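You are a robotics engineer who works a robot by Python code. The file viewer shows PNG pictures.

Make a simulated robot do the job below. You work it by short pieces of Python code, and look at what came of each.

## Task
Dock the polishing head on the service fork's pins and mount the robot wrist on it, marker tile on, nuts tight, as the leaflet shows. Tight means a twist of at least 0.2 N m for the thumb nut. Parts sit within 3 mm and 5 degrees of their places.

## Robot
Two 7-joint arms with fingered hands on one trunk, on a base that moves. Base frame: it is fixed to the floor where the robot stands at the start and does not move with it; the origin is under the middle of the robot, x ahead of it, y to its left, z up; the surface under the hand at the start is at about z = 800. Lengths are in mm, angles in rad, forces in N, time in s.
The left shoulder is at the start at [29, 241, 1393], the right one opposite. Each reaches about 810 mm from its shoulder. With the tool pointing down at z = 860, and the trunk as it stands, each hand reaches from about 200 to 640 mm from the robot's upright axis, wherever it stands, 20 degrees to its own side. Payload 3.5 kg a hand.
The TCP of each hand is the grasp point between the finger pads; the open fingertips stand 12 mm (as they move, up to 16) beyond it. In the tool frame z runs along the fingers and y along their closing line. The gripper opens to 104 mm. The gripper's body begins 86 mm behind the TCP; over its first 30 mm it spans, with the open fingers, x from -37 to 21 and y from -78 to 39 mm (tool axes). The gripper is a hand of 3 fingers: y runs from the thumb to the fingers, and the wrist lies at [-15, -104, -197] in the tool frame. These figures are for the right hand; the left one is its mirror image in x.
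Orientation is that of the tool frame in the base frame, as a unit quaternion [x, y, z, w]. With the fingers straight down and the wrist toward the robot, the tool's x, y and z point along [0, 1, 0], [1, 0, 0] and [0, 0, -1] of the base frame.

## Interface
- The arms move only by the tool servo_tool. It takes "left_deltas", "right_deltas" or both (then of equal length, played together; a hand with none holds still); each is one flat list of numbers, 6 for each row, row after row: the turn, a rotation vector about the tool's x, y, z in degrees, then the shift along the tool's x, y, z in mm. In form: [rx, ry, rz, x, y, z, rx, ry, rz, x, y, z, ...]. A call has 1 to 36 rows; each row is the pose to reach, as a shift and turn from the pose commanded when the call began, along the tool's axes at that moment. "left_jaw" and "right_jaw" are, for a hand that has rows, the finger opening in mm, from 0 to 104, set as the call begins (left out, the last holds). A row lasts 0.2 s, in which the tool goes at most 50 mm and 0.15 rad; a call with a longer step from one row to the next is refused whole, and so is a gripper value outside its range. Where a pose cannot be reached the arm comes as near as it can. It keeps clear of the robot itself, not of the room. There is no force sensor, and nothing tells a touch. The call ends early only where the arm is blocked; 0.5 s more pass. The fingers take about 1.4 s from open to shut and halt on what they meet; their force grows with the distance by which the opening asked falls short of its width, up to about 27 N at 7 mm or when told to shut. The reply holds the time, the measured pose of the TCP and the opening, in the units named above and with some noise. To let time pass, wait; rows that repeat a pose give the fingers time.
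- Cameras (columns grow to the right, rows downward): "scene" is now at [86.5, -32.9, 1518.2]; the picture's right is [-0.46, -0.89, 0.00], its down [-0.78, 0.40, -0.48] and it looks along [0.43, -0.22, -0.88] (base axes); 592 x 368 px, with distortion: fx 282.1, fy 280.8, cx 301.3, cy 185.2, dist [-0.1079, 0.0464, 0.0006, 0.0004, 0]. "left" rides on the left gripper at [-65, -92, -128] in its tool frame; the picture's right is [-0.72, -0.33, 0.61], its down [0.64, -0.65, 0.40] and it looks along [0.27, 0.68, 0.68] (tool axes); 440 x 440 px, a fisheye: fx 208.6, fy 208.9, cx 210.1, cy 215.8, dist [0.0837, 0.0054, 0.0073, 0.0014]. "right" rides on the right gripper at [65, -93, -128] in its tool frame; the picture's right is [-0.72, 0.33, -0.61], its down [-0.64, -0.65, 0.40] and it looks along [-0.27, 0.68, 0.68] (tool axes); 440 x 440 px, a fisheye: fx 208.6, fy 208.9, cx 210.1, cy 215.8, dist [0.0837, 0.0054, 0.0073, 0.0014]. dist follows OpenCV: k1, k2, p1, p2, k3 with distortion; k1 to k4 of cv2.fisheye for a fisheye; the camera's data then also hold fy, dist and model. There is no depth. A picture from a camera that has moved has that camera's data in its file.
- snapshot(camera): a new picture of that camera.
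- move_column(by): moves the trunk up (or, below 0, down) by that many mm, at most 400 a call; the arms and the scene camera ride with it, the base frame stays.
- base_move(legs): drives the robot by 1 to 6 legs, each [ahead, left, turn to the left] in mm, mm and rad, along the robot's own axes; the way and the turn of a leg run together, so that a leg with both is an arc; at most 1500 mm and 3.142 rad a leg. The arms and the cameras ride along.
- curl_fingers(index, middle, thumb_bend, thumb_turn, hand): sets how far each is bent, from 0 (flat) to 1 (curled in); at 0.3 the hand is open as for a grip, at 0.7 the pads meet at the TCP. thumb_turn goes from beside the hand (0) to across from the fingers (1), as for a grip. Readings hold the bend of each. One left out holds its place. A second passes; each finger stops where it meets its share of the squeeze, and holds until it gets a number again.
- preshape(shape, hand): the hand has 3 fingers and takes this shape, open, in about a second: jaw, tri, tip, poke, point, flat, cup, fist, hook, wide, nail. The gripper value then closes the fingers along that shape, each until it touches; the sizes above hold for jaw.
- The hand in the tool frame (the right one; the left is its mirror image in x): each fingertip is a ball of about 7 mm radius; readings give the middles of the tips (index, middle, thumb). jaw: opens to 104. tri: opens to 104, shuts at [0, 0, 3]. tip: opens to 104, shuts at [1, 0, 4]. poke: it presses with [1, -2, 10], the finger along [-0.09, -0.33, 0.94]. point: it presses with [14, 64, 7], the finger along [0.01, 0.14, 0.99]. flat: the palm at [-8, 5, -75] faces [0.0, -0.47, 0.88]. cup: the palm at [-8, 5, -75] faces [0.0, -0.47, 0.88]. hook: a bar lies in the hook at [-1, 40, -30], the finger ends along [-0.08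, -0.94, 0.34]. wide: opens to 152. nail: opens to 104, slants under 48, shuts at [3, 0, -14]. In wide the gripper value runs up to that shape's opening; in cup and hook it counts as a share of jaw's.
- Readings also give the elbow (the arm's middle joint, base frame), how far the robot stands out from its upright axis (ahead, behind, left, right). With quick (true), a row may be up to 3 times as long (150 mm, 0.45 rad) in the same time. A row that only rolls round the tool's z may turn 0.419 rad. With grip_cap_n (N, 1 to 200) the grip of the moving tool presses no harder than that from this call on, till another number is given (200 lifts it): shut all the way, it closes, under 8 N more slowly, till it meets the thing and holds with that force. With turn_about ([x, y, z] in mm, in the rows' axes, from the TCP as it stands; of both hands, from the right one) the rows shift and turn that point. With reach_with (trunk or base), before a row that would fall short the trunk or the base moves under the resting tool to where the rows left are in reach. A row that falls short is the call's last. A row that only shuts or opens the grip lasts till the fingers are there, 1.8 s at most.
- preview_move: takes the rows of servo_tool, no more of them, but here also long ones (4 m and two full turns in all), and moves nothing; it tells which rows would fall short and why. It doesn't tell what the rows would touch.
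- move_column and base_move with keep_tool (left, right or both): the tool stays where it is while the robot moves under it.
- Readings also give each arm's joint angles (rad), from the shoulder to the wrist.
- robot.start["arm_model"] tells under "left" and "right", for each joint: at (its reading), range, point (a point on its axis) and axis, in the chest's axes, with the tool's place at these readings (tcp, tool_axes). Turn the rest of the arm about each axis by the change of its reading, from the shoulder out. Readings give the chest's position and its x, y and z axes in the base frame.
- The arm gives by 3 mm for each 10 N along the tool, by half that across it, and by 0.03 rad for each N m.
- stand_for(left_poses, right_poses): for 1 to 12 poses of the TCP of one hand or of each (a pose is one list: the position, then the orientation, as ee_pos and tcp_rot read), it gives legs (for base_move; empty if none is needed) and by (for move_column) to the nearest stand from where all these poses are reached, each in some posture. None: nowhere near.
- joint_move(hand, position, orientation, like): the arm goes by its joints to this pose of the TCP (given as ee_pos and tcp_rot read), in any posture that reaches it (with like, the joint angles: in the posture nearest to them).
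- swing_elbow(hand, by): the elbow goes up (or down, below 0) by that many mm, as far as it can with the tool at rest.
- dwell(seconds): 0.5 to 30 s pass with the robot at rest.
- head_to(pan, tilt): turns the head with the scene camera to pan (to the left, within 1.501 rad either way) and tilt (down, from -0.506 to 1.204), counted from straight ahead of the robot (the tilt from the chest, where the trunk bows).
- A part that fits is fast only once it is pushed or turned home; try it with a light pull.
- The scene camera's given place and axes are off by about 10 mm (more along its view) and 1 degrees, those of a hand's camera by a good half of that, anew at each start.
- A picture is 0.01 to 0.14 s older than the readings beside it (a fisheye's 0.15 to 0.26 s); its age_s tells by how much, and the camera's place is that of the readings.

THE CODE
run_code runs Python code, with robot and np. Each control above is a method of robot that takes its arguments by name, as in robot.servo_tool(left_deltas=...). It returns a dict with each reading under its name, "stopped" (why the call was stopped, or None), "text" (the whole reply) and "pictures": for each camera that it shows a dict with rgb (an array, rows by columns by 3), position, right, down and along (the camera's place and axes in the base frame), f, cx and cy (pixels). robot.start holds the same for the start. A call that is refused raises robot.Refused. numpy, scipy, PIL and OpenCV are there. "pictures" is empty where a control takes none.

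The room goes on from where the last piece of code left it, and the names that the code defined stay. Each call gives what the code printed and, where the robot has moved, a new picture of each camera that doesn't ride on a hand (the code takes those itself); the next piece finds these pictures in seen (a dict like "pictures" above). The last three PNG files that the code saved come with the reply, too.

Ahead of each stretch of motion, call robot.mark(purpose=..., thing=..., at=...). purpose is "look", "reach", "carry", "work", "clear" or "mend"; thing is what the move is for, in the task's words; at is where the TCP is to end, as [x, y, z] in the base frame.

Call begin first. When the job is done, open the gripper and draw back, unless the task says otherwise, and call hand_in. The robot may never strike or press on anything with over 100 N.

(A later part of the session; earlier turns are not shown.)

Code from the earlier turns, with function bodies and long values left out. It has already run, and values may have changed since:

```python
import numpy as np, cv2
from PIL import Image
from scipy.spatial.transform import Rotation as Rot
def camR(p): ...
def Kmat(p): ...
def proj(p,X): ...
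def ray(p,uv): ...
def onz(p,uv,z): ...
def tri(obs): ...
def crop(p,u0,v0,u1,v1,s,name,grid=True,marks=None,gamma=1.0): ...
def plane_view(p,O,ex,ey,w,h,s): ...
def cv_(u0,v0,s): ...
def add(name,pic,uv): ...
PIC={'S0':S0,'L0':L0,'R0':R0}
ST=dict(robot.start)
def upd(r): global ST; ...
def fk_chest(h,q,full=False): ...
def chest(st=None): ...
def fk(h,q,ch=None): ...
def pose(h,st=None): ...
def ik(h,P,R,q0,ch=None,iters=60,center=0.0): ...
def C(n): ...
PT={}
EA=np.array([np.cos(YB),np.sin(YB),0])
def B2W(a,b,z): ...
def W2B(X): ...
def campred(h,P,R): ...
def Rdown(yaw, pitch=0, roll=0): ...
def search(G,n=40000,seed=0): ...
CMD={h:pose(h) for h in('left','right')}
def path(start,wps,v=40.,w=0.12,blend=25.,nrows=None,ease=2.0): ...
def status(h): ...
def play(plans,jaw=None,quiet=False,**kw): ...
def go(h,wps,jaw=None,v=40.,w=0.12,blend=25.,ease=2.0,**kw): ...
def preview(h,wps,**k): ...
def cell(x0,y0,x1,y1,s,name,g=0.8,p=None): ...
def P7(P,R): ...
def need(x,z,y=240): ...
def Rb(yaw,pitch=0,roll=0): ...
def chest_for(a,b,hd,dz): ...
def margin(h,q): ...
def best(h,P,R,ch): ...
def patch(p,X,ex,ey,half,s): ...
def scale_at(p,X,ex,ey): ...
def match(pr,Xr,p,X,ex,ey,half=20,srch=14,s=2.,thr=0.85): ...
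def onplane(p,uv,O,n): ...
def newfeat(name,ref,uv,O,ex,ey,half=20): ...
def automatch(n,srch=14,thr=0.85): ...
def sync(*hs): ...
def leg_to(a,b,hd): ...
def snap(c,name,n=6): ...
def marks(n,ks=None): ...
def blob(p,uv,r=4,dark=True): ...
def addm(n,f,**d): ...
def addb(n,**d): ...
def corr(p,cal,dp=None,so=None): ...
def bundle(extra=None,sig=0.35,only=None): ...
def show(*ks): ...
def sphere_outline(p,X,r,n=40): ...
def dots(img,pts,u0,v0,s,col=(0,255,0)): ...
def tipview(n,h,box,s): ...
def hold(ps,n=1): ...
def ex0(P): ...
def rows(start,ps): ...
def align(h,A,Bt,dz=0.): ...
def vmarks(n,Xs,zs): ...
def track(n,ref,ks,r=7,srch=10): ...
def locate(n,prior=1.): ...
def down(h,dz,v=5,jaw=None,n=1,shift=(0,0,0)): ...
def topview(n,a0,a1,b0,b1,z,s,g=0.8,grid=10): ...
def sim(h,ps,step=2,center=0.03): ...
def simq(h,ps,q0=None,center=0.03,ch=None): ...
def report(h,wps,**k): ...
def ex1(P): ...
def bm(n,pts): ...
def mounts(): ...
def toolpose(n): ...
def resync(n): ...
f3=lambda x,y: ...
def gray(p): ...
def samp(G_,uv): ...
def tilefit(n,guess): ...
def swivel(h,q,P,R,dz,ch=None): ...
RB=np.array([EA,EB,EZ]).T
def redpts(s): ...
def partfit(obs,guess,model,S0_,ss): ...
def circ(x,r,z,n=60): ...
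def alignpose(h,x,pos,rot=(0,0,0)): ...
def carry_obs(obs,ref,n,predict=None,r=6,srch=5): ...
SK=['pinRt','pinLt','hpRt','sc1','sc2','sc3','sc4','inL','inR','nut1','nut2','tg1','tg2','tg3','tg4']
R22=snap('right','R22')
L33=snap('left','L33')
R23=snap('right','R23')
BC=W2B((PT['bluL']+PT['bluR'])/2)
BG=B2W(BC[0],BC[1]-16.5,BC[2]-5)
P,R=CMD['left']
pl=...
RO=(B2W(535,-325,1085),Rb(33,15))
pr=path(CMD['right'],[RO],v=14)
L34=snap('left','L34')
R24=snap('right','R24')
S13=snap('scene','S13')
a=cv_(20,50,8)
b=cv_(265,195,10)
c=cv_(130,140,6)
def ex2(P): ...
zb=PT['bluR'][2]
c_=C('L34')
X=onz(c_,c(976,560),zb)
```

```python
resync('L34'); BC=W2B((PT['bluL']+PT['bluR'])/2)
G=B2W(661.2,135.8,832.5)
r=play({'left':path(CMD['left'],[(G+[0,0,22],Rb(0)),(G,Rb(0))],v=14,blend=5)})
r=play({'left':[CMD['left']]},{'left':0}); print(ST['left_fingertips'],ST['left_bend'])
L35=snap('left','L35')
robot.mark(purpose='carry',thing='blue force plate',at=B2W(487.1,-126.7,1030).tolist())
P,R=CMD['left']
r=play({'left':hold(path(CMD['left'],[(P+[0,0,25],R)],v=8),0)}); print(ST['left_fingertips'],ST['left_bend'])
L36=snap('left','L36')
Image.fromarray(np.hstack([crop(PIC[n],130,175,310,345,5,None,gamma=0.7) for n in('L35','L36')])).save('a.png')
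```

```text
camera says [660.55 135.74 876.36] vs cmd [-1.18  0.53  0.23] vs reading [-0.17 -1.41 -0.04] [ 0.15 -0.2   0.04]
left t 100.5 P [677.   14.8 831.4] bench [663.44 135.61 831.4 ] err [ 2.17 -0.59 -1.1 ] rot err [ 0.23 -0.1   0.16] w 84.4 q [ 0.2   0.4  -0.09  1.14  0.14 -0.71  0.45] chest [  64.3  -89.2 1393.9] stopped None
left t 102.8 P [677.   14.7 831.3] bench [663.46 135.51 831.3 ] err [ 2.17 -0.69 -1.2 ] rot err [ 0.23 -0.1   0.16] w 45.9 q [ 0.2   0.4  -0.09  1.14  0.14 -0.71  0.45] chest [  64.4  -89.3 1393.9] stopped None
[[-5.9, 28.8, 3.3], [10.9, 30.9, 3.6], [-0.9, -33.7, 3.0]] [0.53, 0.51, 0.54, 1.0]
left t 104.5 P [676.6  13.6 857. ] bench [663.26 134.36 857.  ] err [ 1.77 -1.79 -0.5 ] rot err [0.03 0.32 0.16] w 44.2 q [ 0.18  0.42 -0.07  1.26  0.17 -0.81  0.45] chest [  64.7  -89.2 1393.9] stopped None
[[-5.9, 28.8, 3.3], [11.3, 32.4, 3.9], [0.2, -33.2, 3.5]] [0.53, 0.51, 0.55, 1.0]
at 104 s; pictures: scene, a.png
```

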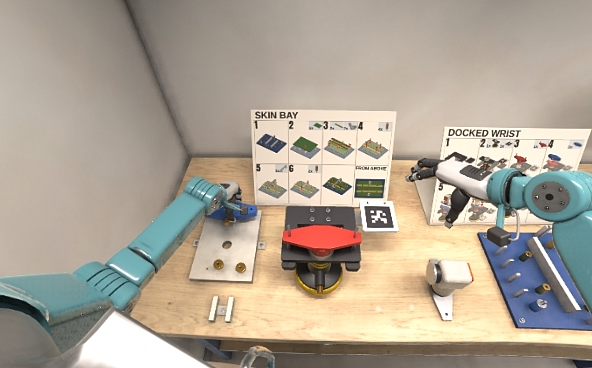

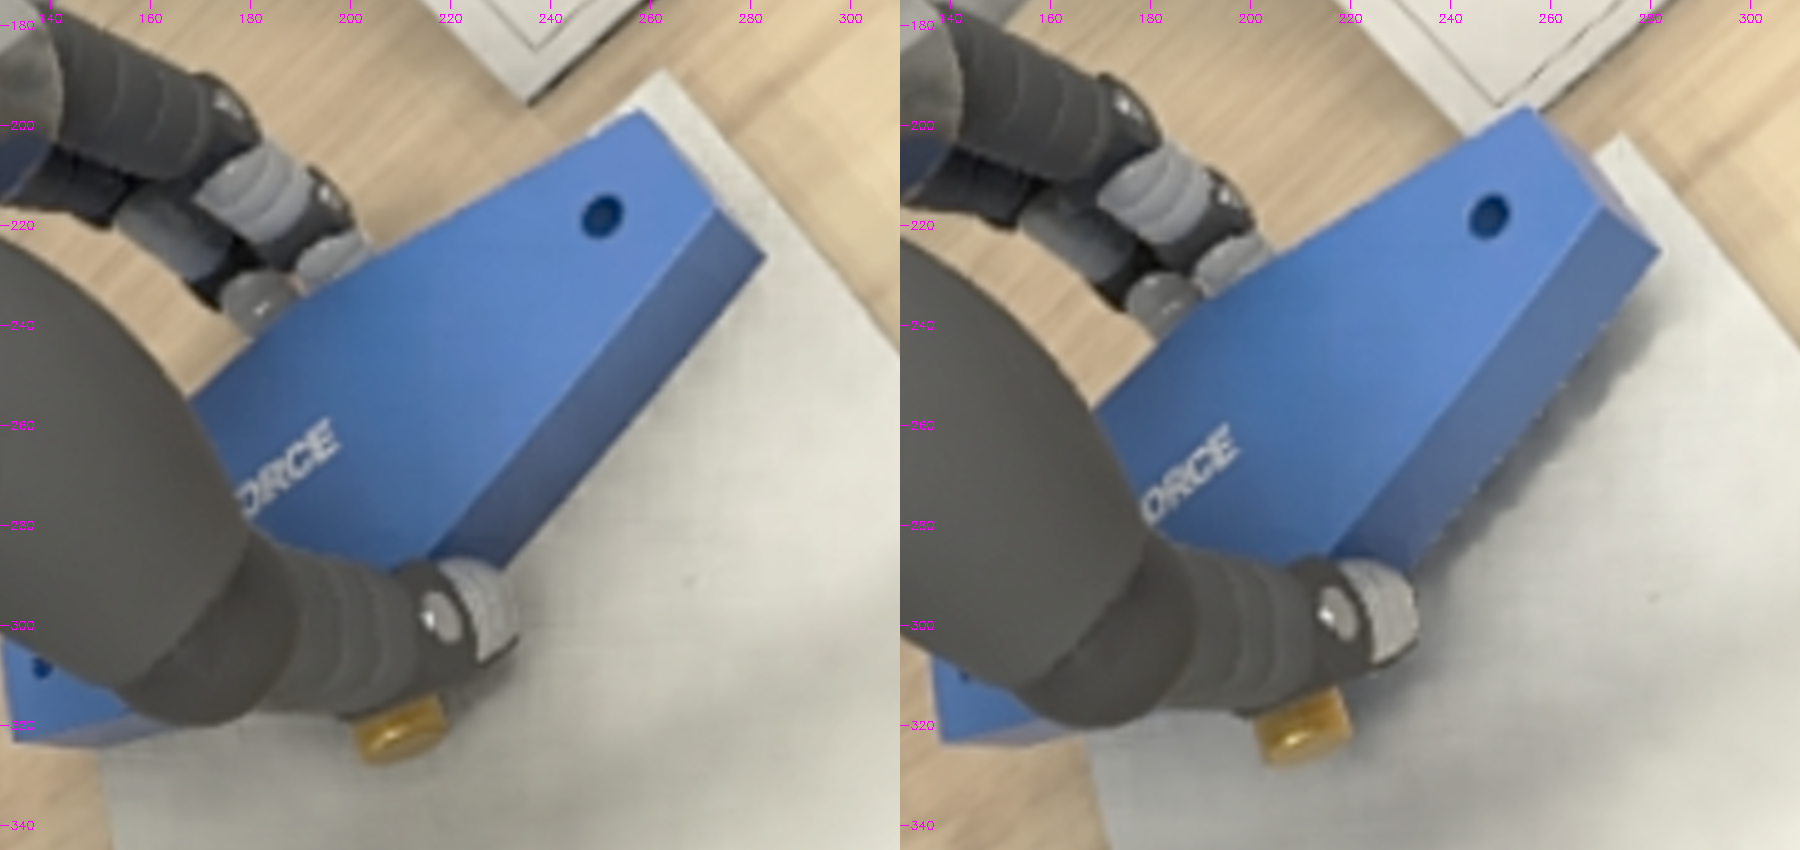

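```python
P,R=CMD['left']
wps=[(P+[0,0,30],R),(B2W(600,110,1060),Rb(0)),(B2W(530,-20,1100),Rb(0)),(B2W(489,-120,1095),Rb(0)),(B2W(487,-127,1084),Rb(0))]
pl=report('left',wps,v=34,blend=22)
t=robot.preview_move(left_deltas=rows(CMD['left'],pl))['text']; print(t)
if t.startswith('every'):
    r=play({'left':hold(pl,3)}); print(ST['left_fingertips'],W2B(ST['left_elbow']))
    L37=snap('left','L37'); R25=snap('right','R25')
    crop(L37,120,170,320,345,7,'a.png',gamma=0.7,marks=[proj(C('L37'),PT[k]) for k in('sRt','sLt','pinRt','sc2','sc4')])
    crop(R25,20,30,150,210,8,'b.png',gamma=0.7,marks=[proj(C('R25'),PT[k]) for k in('sRt','sLt','pinRt','sc2','sc4')])
```

```text
17 0 elbow b range 100.0 267.0 zmin 1116.0 q4max 2.28 q6min -2.0 err 0.0 end [ 0.36  0.08 -0.67  2.11 -0.31 -1.98  0.88] [ 304.  100. 1116.]
17 0.03 elbow b range 91.0 275.0 zmin 1112.0 q4max 2.28 q6min -2.0 err 0.0 end [ 0.33  0.04 -0.63  2.11 -0.36 -1.96  0.82] [ 291.   91. 1112.]
every row is in reach
left fingertips at the last pose, as now bent (base frame): [[486.0, -223.0, 1080.0], [492.0, -207.0, 1080.0], [426.0, -206.0, 1081.0]]
left t 108.6 P [ 456.6 -211.8 1083.8] bench [ 487.11 -126.75 1083.8 ] err [ 0.16  0.23 -0.2 ] rot err [-0.15  0.18  0.07] w 43.5 q [ 0.37  0.09 -0.67  2.11 -0.29 -1.98  0.89] chest [  64.5  -89.3 1394.5] stopped None
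[[-5.9, 28.8, 3.3], [11.3, 31.2, 3.7], [0.2, -33.2, 3.5]] [ 307.49  103.24 1116.5 ]
at 109 s; pictures: scene, a.png, b.png
```

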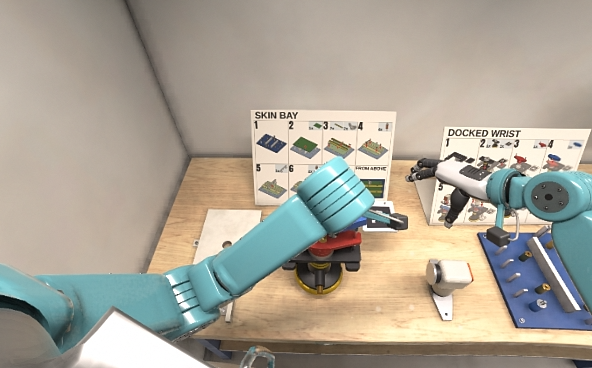

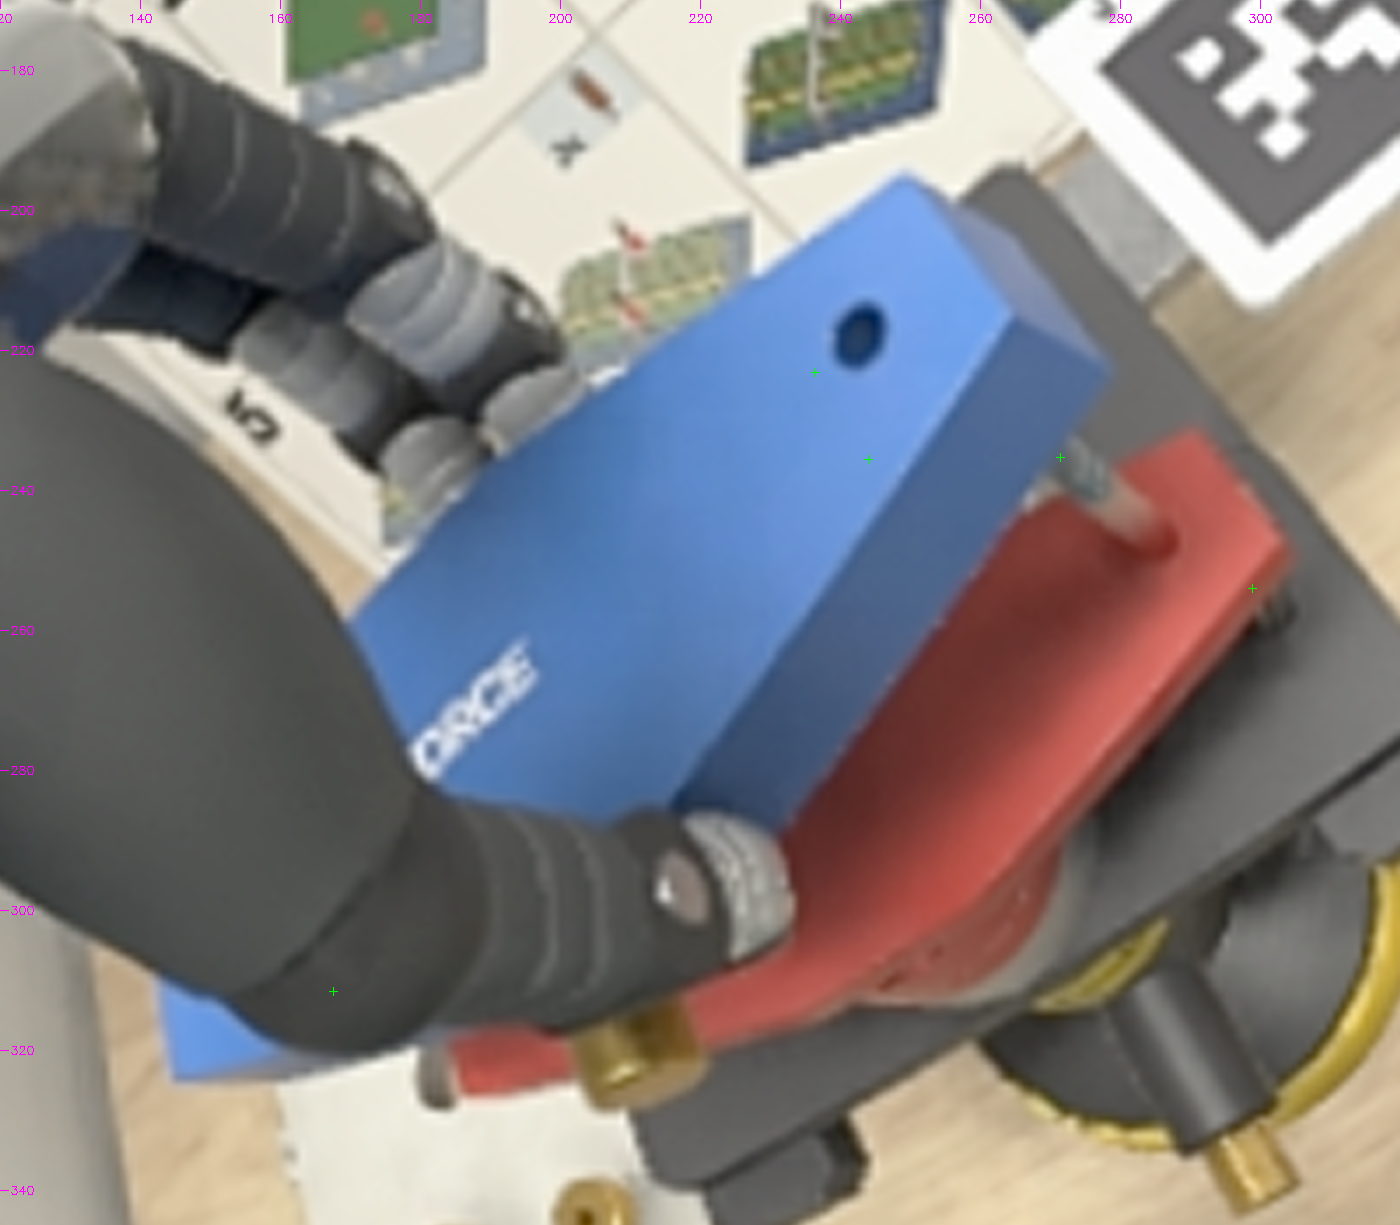

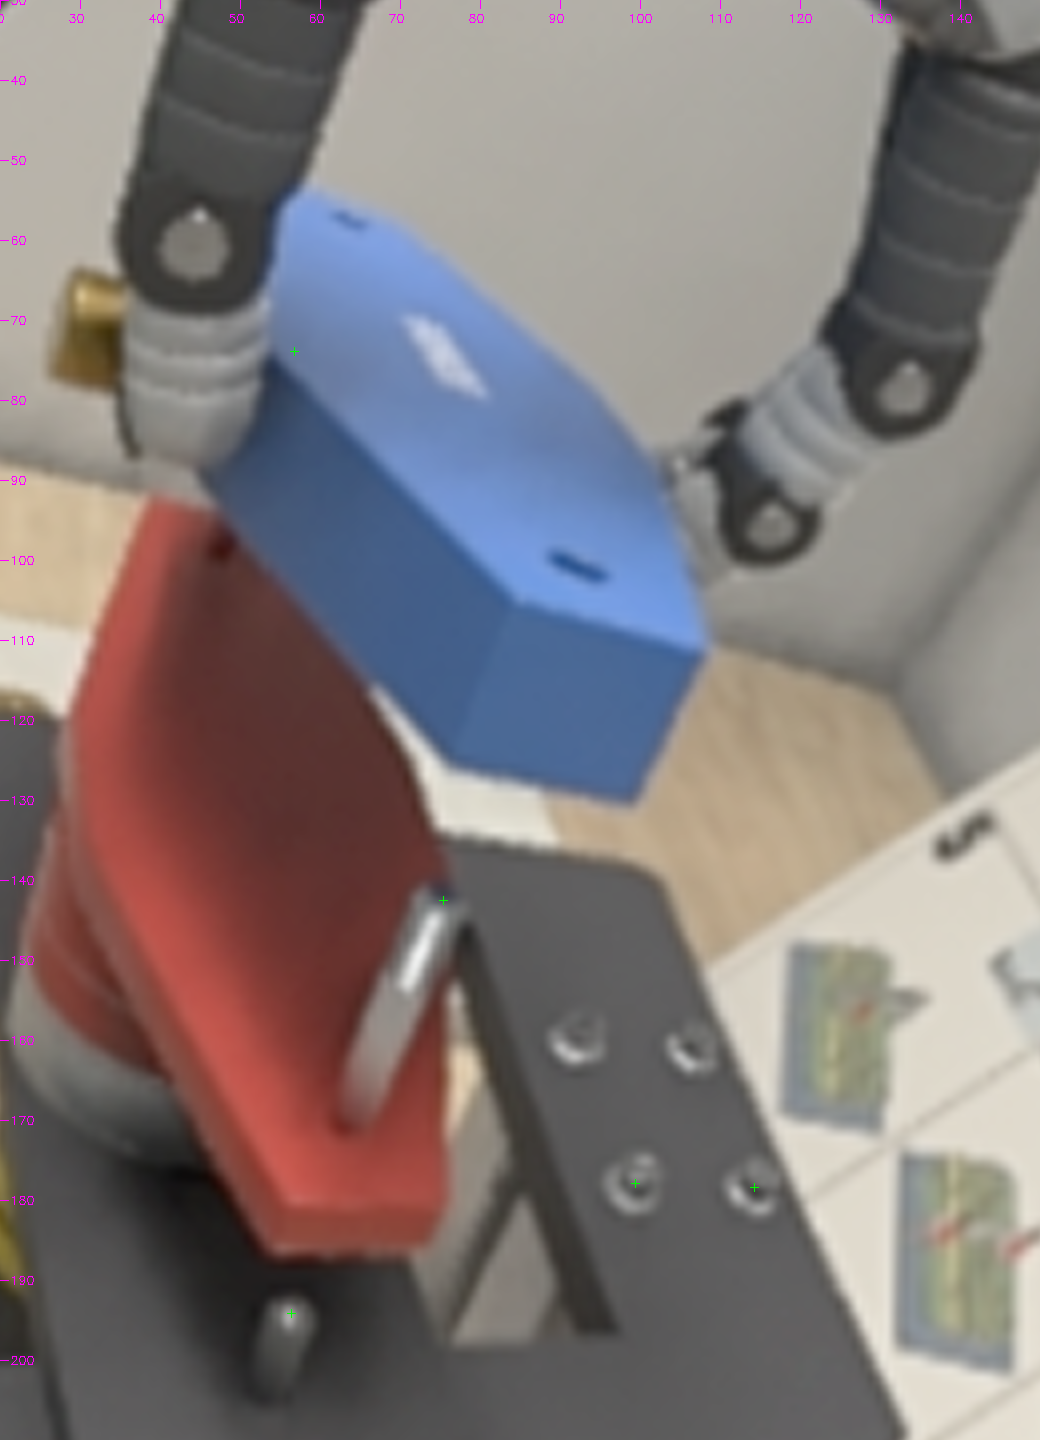

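```python
a=cv_(20,30,8); b=cv_(120,170,7)
SK2=SK+['rFRt','rBRt','sRb','sRt']
track('R25','R24',SK2,5,4); track('L37','L33',['tg1','tg2','tg3','tg4','nut1','nut2'],5,4)
addm('L37',b,sRb=(1156,539),rBRt=(1197,427),rFRt=(1286,543))
for n in('L37','R25'): automatch(n,srch=8); locate(n,1.5)
def blupts(s):
    w,L,t=s
    return dict(FRt=(-w,-L,0),BRt=(w,-L,0),FRb=(-w,-L,-t),BRb=(w,-L,-t),hR=(0,-68,0),hL=(0,68,0),FLt=(-w,L,0),hRb=(0,-68,-t),hLb=(0,68,-t))
BS=np.array([10.6,82,20.5])
bo={'R25':{k:np.array(a(*v)) for k,v in dict(FRt=(517,598),BRt=(711,649),FRb=(450,767),BRb=(635,807),hR=(578,566),hL=(350,219)).items()},
    'L37':{k:np.array(b(*v)) for k,v in dict(BRt=(909,172),FRt=(1015,315),FRb=(1110,369),hR=(860,335),FLt=(174,1081)).items()}}
x,p=partfit(bo,[487,-111,1088],blupts,BS,np.array([.4,.4,1.5]))
print({k:W2B(p[k]).round(1).tolist() for k in('hL','hLb','hR','hRb')})
L38=snap('left','L38'); print(blob(L37,b(860,335),6),blob(L38,b(860,335),6),blob(L36,(247.8,218.3),6),blob(L35,(250.4,218.3),6))
```

```text
L37 27 med 0.16 max 0.87 [-0.06  0.08 -0.  ] [-0.11  0.11 -0.06]
R25 41 med 0.12 max 0.50 [-0.08  0.04  0.  ] [0.28 0.15 0.83]
rot [-8.87 -0.34 -0.65] pos [ 486.58 -108.66 1086.13] shape [10.73 81.79 19.1 ] sd [0.16 0.61 0.14 0.22 0.23 0.26]
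{'R25': {'FRt': [-0.1, -0.1], 'BRt': [-0.5, 0.1], 'FRb': [0.0, 0.2], 'BRb': [0.2, -0.2], 'hR': [-0.1, 0.2], 'hL': [-0.1, 0.1]}, 'L37': {'BRt': [-0.2, -0.3], 'FRt': [-0.4, -0.2], 'FRb': [0.3, 0.0], 'hR': [0.1, 0.2], 'FLt': [-0.2, -0.0]}}
{'hL': [487.4, -41.5, 1075.6], 'hLb': [487.5, -44.4, 1056.8], 'hR': [485.8, -175.8, 1096.6], 'hRb': [485.9, -178.8, 1077.7]}
(np.float64(242.8020924340381), np.float64(217.91704525598462)) (np.float64(242.80464114622248), np.float64(217.92251571221377)) (np.float64(247.92731542158145), np.float64(218.1375873743993)) (np.float64(250.51030983482667), np.float64(218.16614487746946))
at 109 s; pictures: none, as the robot has not moved
```

```python
BS=x[6:].copy()
SC=W2B((PT['sLt']+PT['sRt']+PT['sLb']+PT['sRb'])/4); zs=(PT['sLt'][2]+PT['sRt'][2])/2; print(SC,zs)
T=alignpose('left',x,[SC[0],SC[1]-0.5,zs+BS[2]+5],(1.8,0,0))
pl=hold(path(CMD['left'],[T],w=0.08,ease=1.5),1); print(len(pl))
t=robot.preview_move(left_deltas=rows(CMD['left'],pl))['text']; print(t)
def refit(nL,nR,refL,refR,xg,old,pold,model,S_,show=True):
    m=model(S_); Rr=RB@Rot.from_rotvec(np.radians(xg[:3])).as_matrix(); pg={k:B2W(*xg[3:6])+Rr@np.array(v) for k,v in m.items()}
    o={}
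    for n,ref in((nL,refL),(nR,refR)):
        o[n]=carry_obs(old[ref],ref,n,{k:proj(C(n),pg[k])-proj(C(ref),pold[k]) for k in old[ref]},r=4,srch=6)
    x,p=partfit(o,xg[3:6],model,S_,np.ones(len(S_))*0.05); return x,p,o
if t.startswith('every'):
    r=play({'left':pl}); print(ST['left_fingertips'])
    L39=snap('left','L39'); R26=snap('right','R26')
    track('R26','R25',SK2,5,4); track('L39','L37',['tg1','tg2','tg3','tg4','nut1','nut2','sRb','rBRt','rFRt'],5,4)
    for n in('L39','R26'): automatch(n,srch=8); locate(n,1.5)
    crop(L39,120,170,320,345,7,'a.png',gamma=0.7)
    crop(R26,20,30,150,210,8,'b.png',gamma=0.7)
```

```text
[ 487.15 -110.93 1033.17] 1051.9684308626793
5
every row is in reach
left fingertips at the last pose, as now bent (base frame): [[486.0, -224.0, 1066.0], [491.0, -208.0, 1069.0], [426.0, -208.0, 1068.0]]
left t 109.8 P [ 458.6 -214.4 1071.4] bench [ 489.54 -128.95 1071.4 ] err [ 1.78 -0.21  0.82] rot err [-0.16  0.4  -0.02] w 43.5 q [ 0.38 -0.04 -0.67  1.95 -0.49 -2.01  0.73] chest [  64.6  -89.3 1393.6] stopped None
[[-5.9, 28.8, 3.3], [11.3, 31.2, 3.7], [0.2, -33.2, 3.5]]
L39 23 med 0.16 max 2.02 [-0.19  0.14  0.14] [ 0.44 -0.46  0.97]
R26 41 med 0.13 max 0.58 [-0.1   0.   -0.01] [ 0.01 -0.01  0.85]
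at 110 s; pictures: scene, a.png, b.png
```

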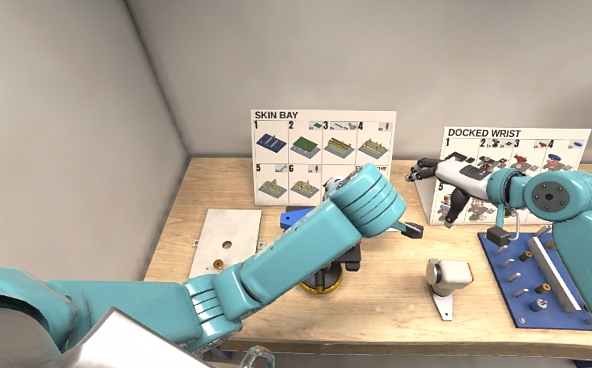

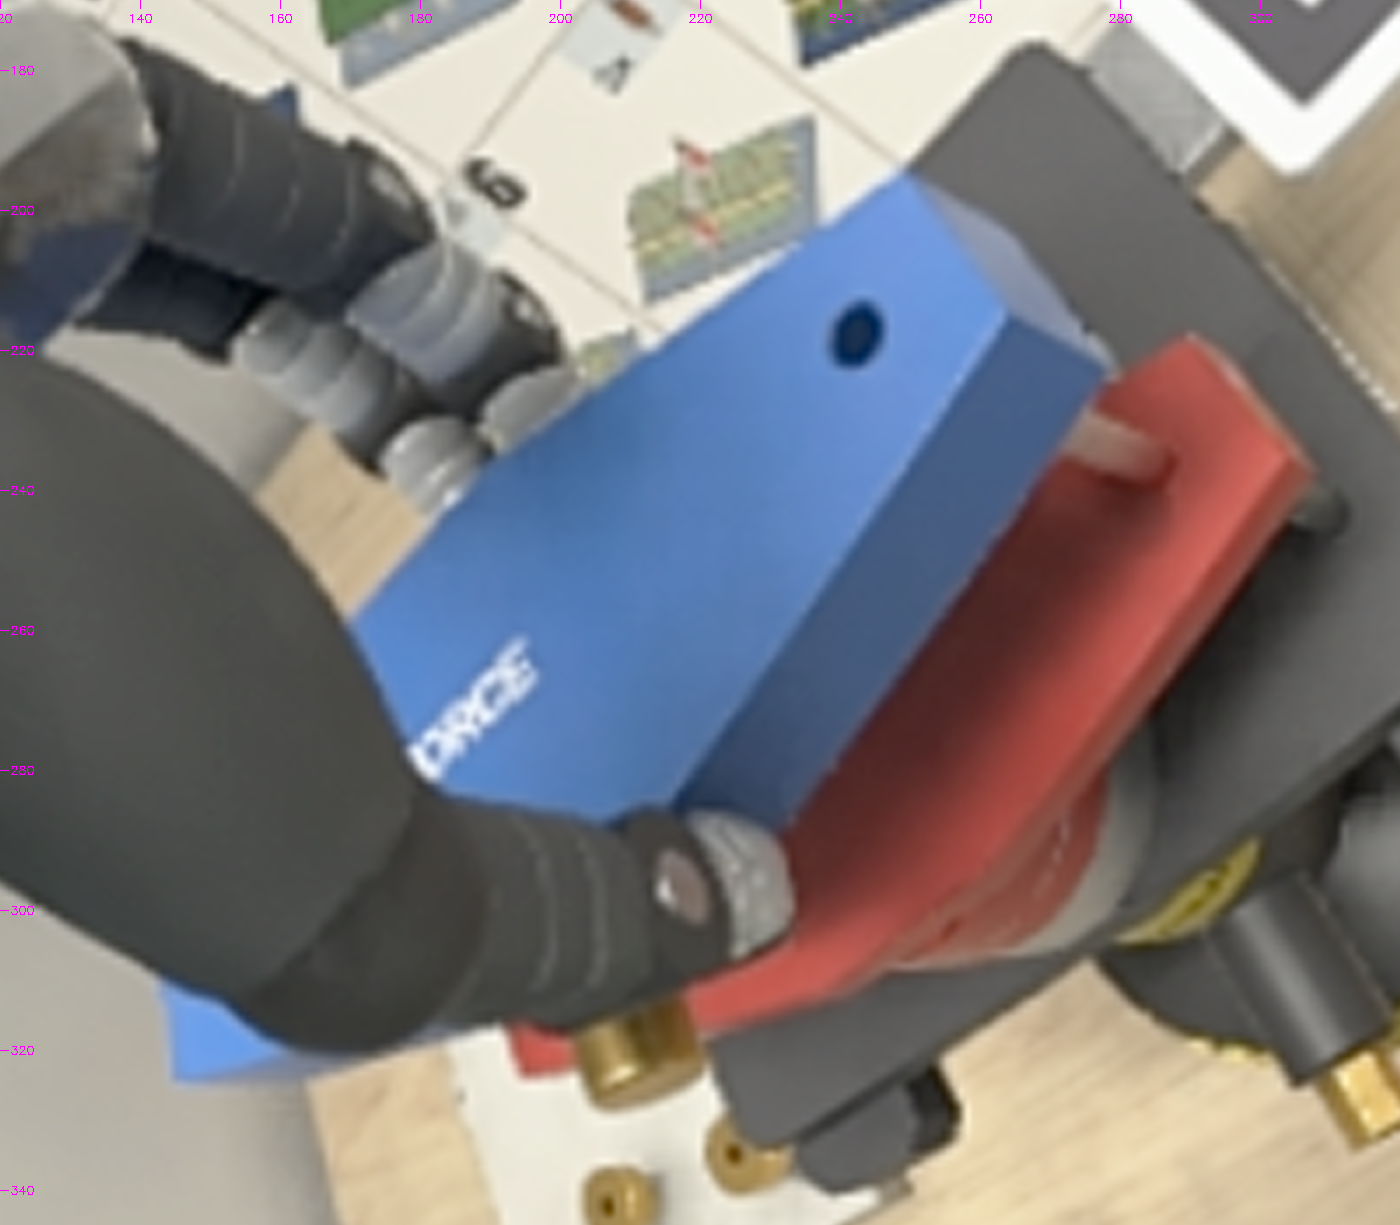

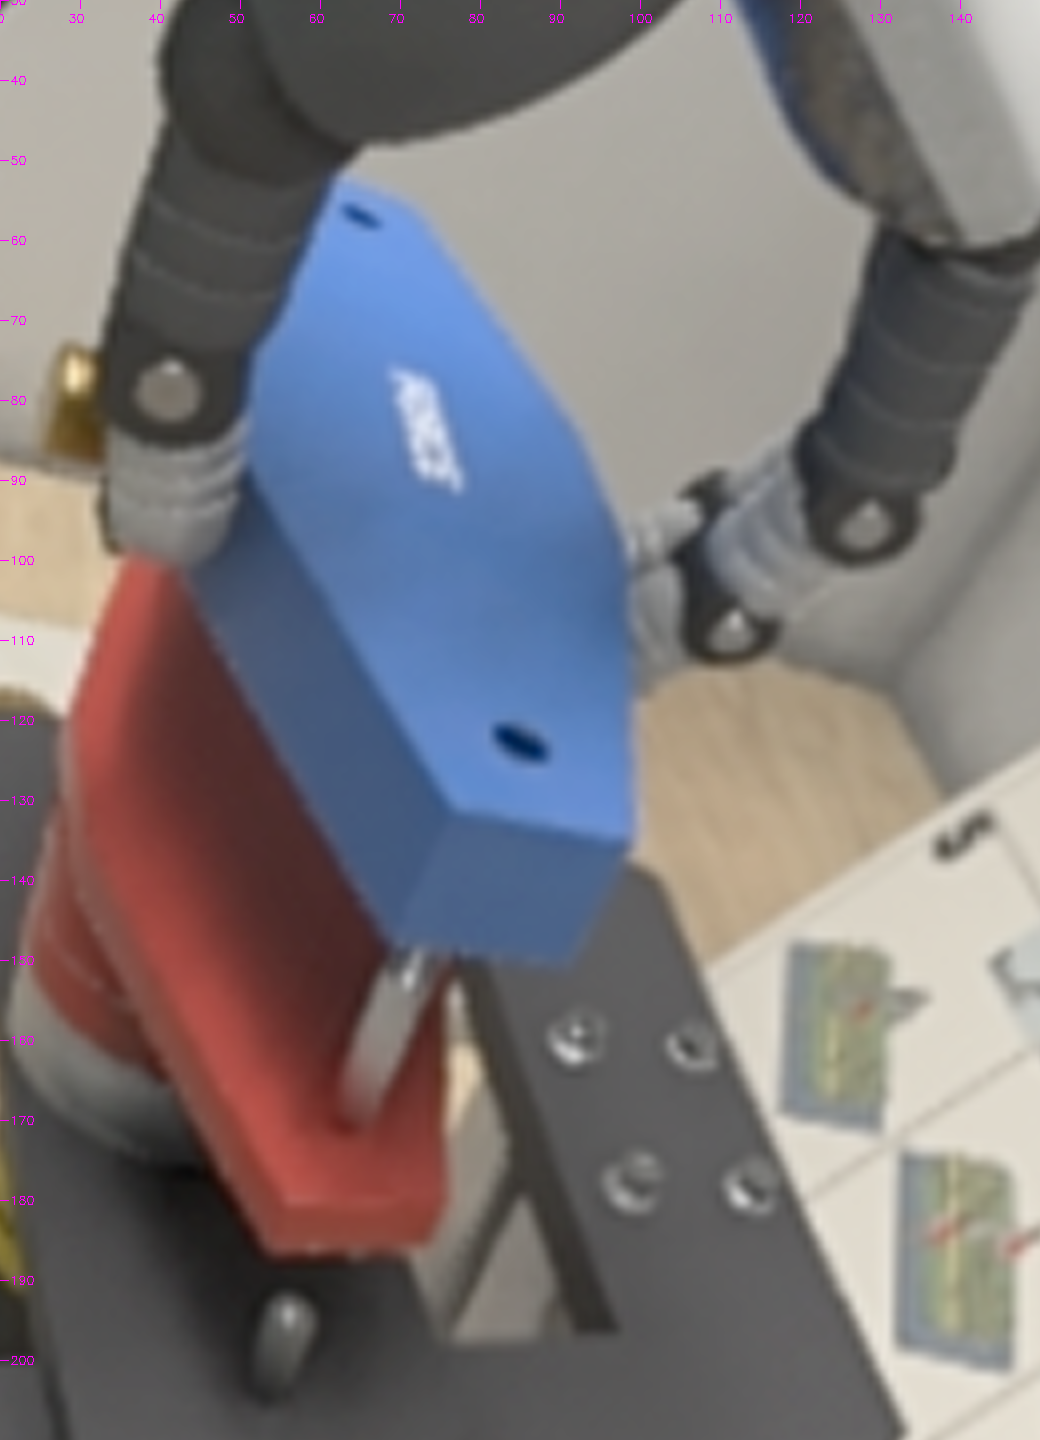

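```python
bo2={'R26':{k:np.array(a(*v)) for k,v in dict(FRt=(452,807),BRt=(634,838),FRb=(390,945),BRb=(569,968),hR=(521,743),hL=(362,216)).items()},
    'L39':{k:np.array(b(*v)) for k,v in dict(BRt=(907,170),FRt=(1012,313),FRb=(1108,367),hR=(858,333),FLt=(175,1082)).items()}}
x,p=partfit(bo2,[487,-111,1076],blupts,BS,np.array([.1,.1,.2]))
print({k:W2B(p[k]).round(1).tolist() for k in('hL','hLb','hR','hRb')}); show('sLt','sRt')
```

```text
rot [ 0.87 -0.07 -0.31] pos [ 488.   -111.27 1076.83] shape [10.7  81.79 19.15] sd [0.16 0.67 0.15 0.23 0.22 0.27]
{'R26': {'FRt': [0.3, 0.0], 'BRt': [0.3, 0.3], 'FRb': [0.4, -0.3], 'BRb': [-0.0, -0.4], 'hR': [0.0, 0.0], 'hL': [0.1, -0.3]}, 'L39': {'BRt': [-0.1, -0.2], 'FRt': [-0.0, 0.2], 'FRb': [0.8, 0.2], 'hR': [0.2, 0.6], 'FLt': [0.2, -0.1]}}
{'hL': [488.4, -43.3, 1077.9], 'hLb': [488.4, -43.0, 1058.7], 'hR': [487.6, -179.3, 1075.8], 'hRb': [487.7, -179.0, 1056.6]}
sLt [ 487.08  -42.77 1052.07] | sRt [ 487.02 -179.05 1051.87] |
at 110 s; pictures: none, as the robot has not moved
```

```python
P,R=alignpose('left',x,[SC[0]-0.05,SC[1],zs+BS[2]+3.5],(0.2,0,0))
r=play({'left':[(P,R),(P-[0,0,0.5],R)]+[(P-[0,0,d],R) for d in(2,4,6,8,9.5,10,10)]}); print(ST['left_fingertips'])
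L40=snap('left','L40'); R27=snap('right','R27')
track('R27','R26',SK2,5,4); track('L40','L39',['tg1','tg2','tg3','tg4','nut1','nut2','sRb','rBRt','rFRt'],5,4)
for n in('L40','R27'): automatch(n,srch=8); locate(n,1.5)
x3,p3,bo3=refit('L40','R27','L39','R26',np.r_[0.2,0,0,SC[0],SC[1],zs+BS[2]-6.5],bo2,p,blupts,BS)
print({k:W2B(p3[k]).round(1).tolist() for k in('hL','hLb','hR','hRb')})
Image.fromarray(np.hstack([crop(R27,20,40,130,200,6,None,gamma=0.7),crop(L40,130,180,310,340,6,None,gamma=0.7)])).save('a.png')
```

```text
left t 111.7 P [ 457.3 -214.6 1057.9] bench [ 488.3  -129.38 1057.9 ] err [ 1.24 -0.82 -0.63] rot err [0.09 0.28 0.09] w 43.5 q [ 0.36 -0.02 -0.68  1.94 -0.48 -1.98  0.78] chest [  64.4  -89.3 1394.1] stopped None
[[-5.9, 28.8, 3.3], [11.3, 31.2, 3.7], [0.2, -33.2, 3.5]]
L40 21 med 0.14 max 2.20 [ 0.02  0.08 -0.03] [1.93 0.48 1.86]
R27 41 med 0.14 max 0.56 [-0.08  0.03 -0.01] [0.27 0.32 0.64]
rot [-0.87 -0.97 -0.2 ] pos [ 487.25 -111.35 1064.55] shape [10.78 81.79 19.1 ] sd [0.21 1.48 0.21 0.33 0.3  0.41]
{'L40': {'BRt': [2.7, 1.9], 'FRt': [-0.1, -0.3], 'hR': [0.0, 0.1], 'FLt': [0.3, -0.8]}, 'R27': {'FRt': [0.2, -0.4], 'FRb': [1.4, 0.2], 'hR': [-0.0, -0.5], 'hL': [-0.5, -0.9]}}
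{'hL': [487.5, -43.4, 1063.5], 'hLb': [487.8, -43.6, 1044.4], 'hR': [487.0, -179.3, 1065.6], 'hRb': [487.3, -179.6, 1046.5]}
at 112 s; pictures: scene, a.png
```

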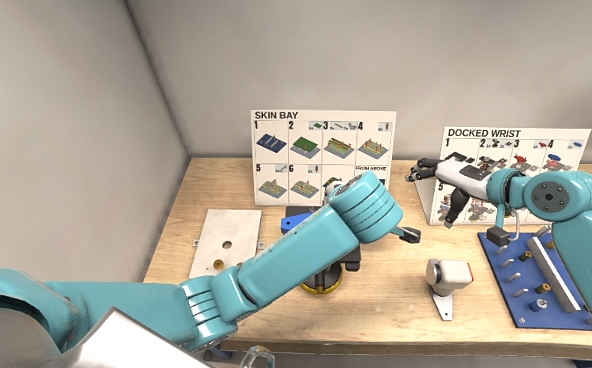

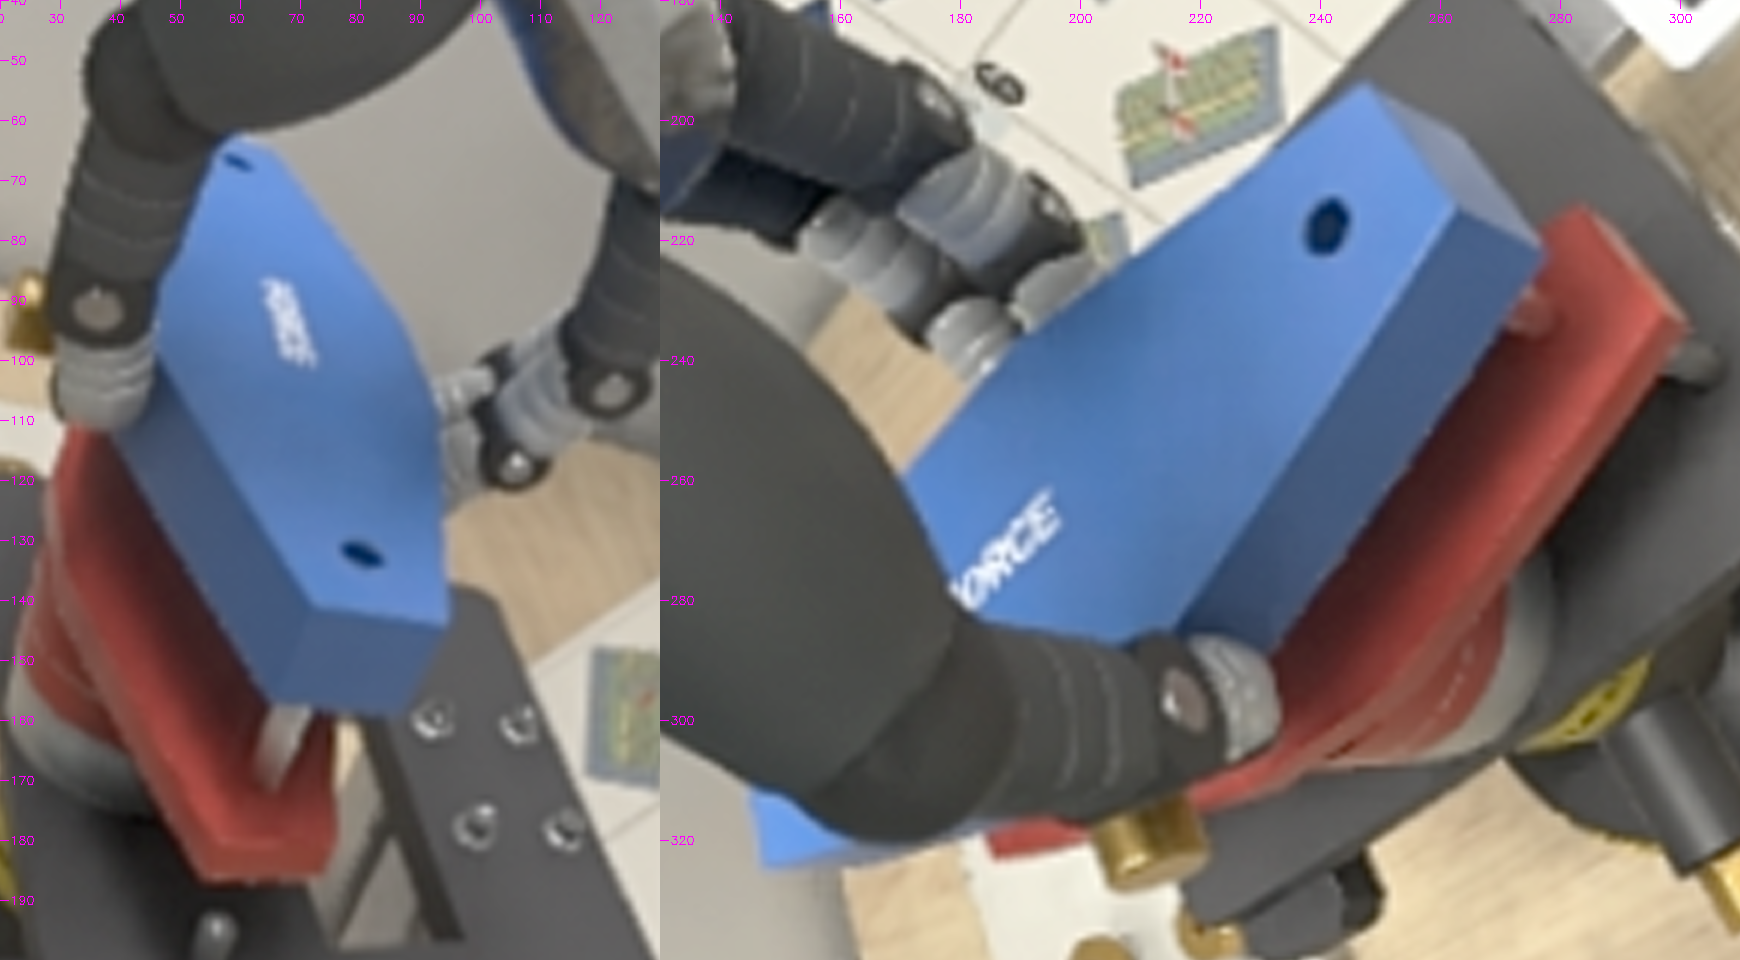

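```python
import builtins
print(CMD)
print(W2B(np.array(ST['left_ee_pos'])))
```

```text
{'left': (array([ 456.06, -213.78, 1058.53]), array([[ 0.16,  0.99,  0.02],
       [ 0.97, -0.16,  0.17],
       [ 0.17, -0.01, -0.98]])), 'right': (array([ 468.27, -415.42, 1085.  ]), array([[-0.39,  0.89,  0.24],
       [ 0.92,  0.37,  0.1 ],
       [ 0.  ,  0.26, -0.97]]))}
[ 488.3  -129.38 1057.9 ]
at 112 s; pictures: none, as the robot has not moved
```

```python
snap('right','R28')
crop(PIC['R28'],10,20,170,220,5,'r28.png')
snap('scene','S14')
import cv2
cv2.imwrite('s14.png', cv2.resize(PIC['S14']['rgb'][:,:,::-1],None,fx=2,fy=2,interpolation=cv2.INTER_CUBIC))
```

```text
at 112 s; pictures: r28.png, s14.png
```

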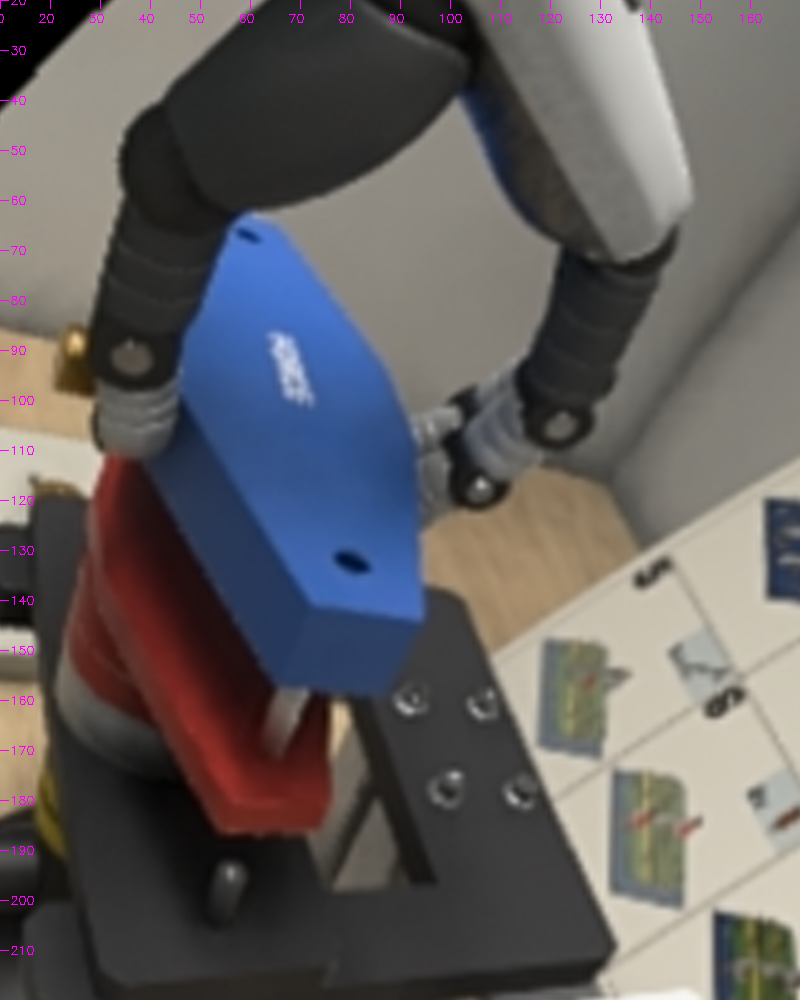

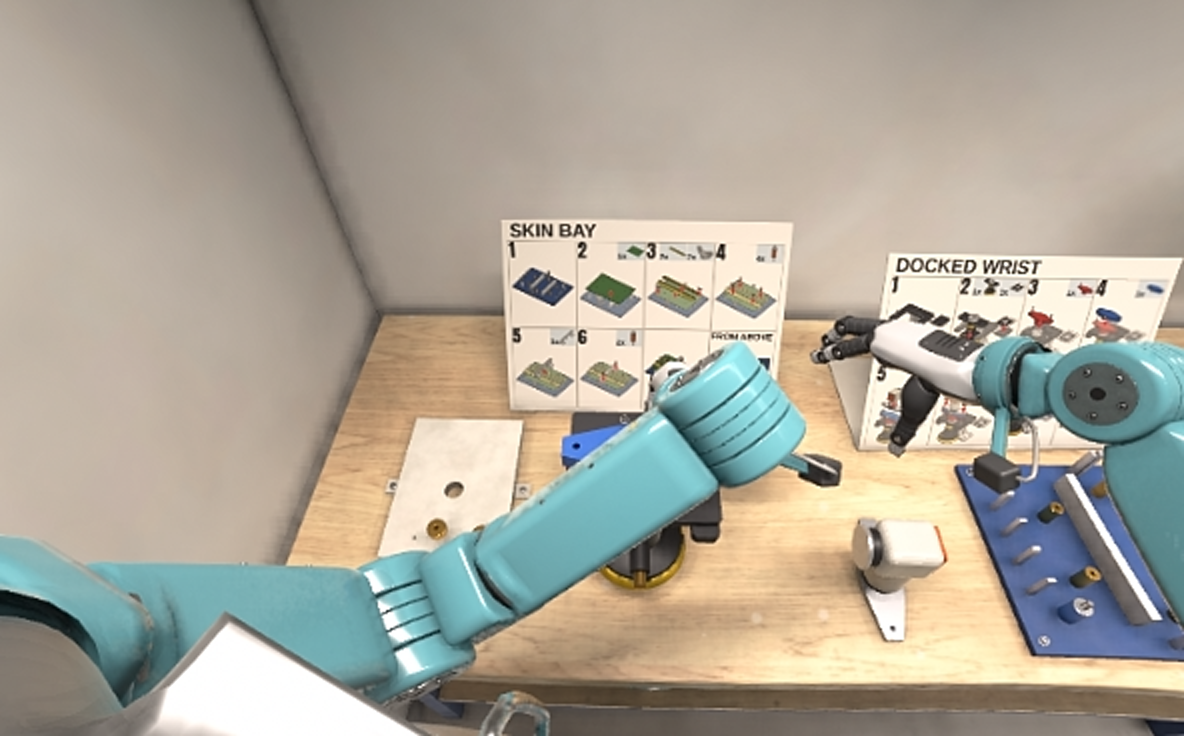

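```python
P,R=CMD['left']
c=B2W(487.15,-110.9,1050)
dR=Rot.from_rotvec(np.radians(0.8)*EA).as_matrix()
P1=c+dR@(P-c)+np.array([0,0,-22.]); R1=dR@R
robot.mark(purpose='carry',thing='blue force plate',at=list(map(float,P1+[0,0,-9])))
r=play({'left':hold(path(CMD['left'],[(P1,R1)],v=5,ease=1),1)})
snap('right','R29'); crop(PIC['R29'],10,40,170,220,5,'r29.png')
snap('left','L41'); crop(PIC['L41'],0,0,440,440,2,'l41.png')
```

```text
left t 113.2 P [ 458.  -214.8 1036.8] bench [ 489.03 -129.45 1036.8 ] err [ 1.96 -0.9   0.53] rot err [-0.38  0.39  0.25] w 42.9 q [ 0.33 -0.01 -0.69  1.89 -0.48 -1.92  0.81] chest [  64.5  -89.3 1394.1] stopped None
at 113 s; pictures: scene, r29.png, l41.png
```

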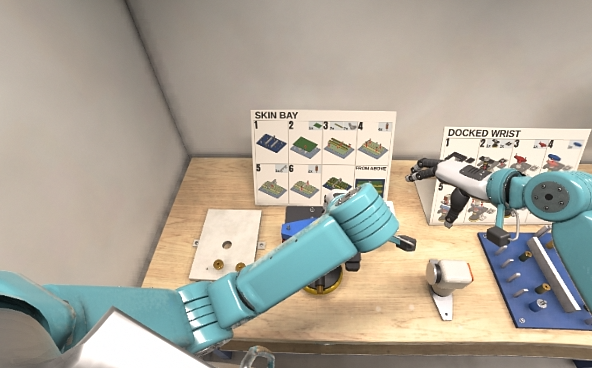

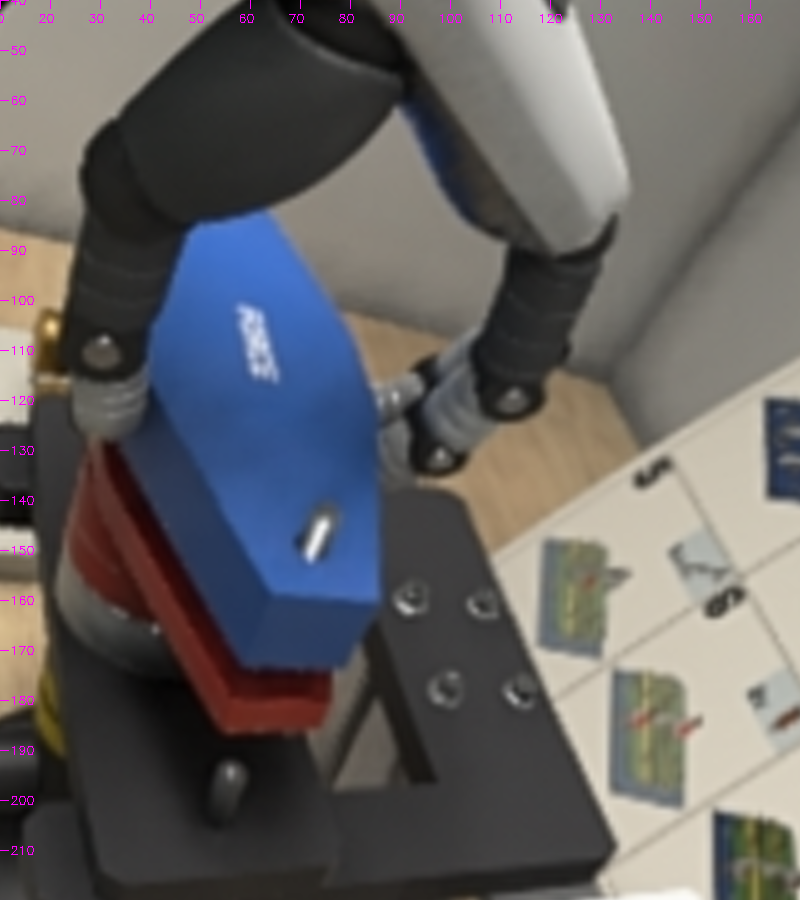

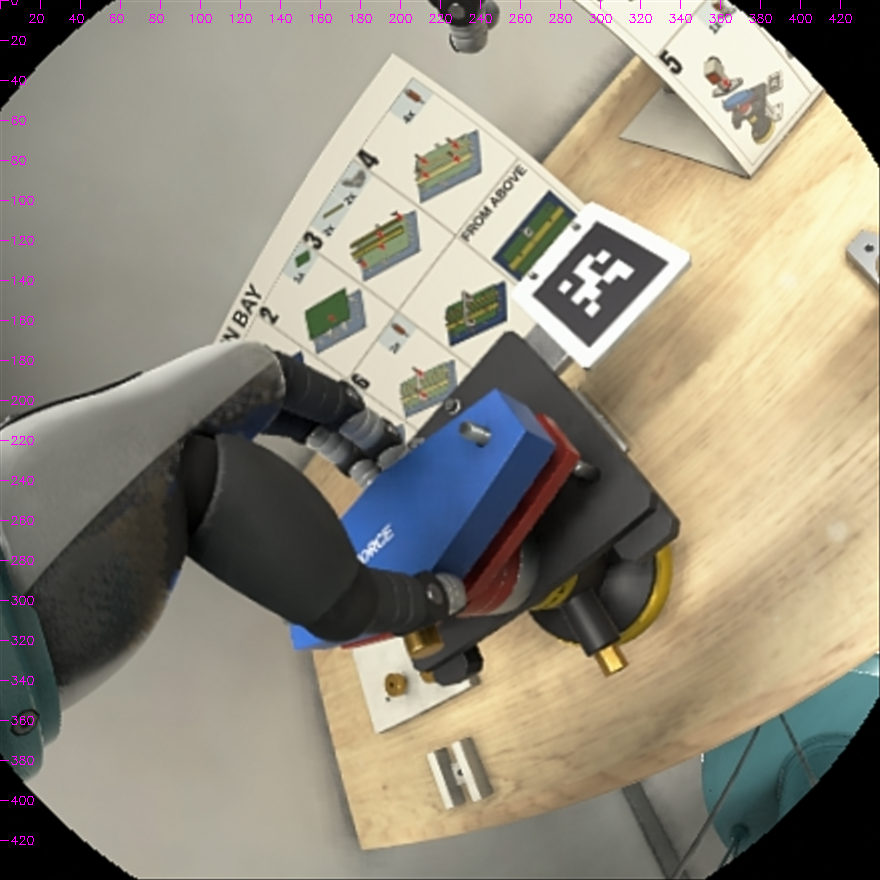

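```python
r=down('left',10.5,v=4,n=1)
snap('right','R30'); crop(PIC['R30'],10,60,150,220,6,'r30.png')
snap('left','L42'); crop(PIC['L42'],130,170,330,350,4.5,'l42.png')
```

```text
left t 114.3 P [ 458.4 -214.9 1028.4] bench [ 489.44 -129.47 1028.4 ] err [ 2.36 -1.    2.63] rot err [-0.08  0.04  0.22] w 43.0 q [ 0.32 -0.01 -0.69  1.87 -0.49 -1.9   0.83] chest [  63.9  -89.2 1394.2] stopped None
at 114 s; pictures: scene, r30.png, l42.png
```

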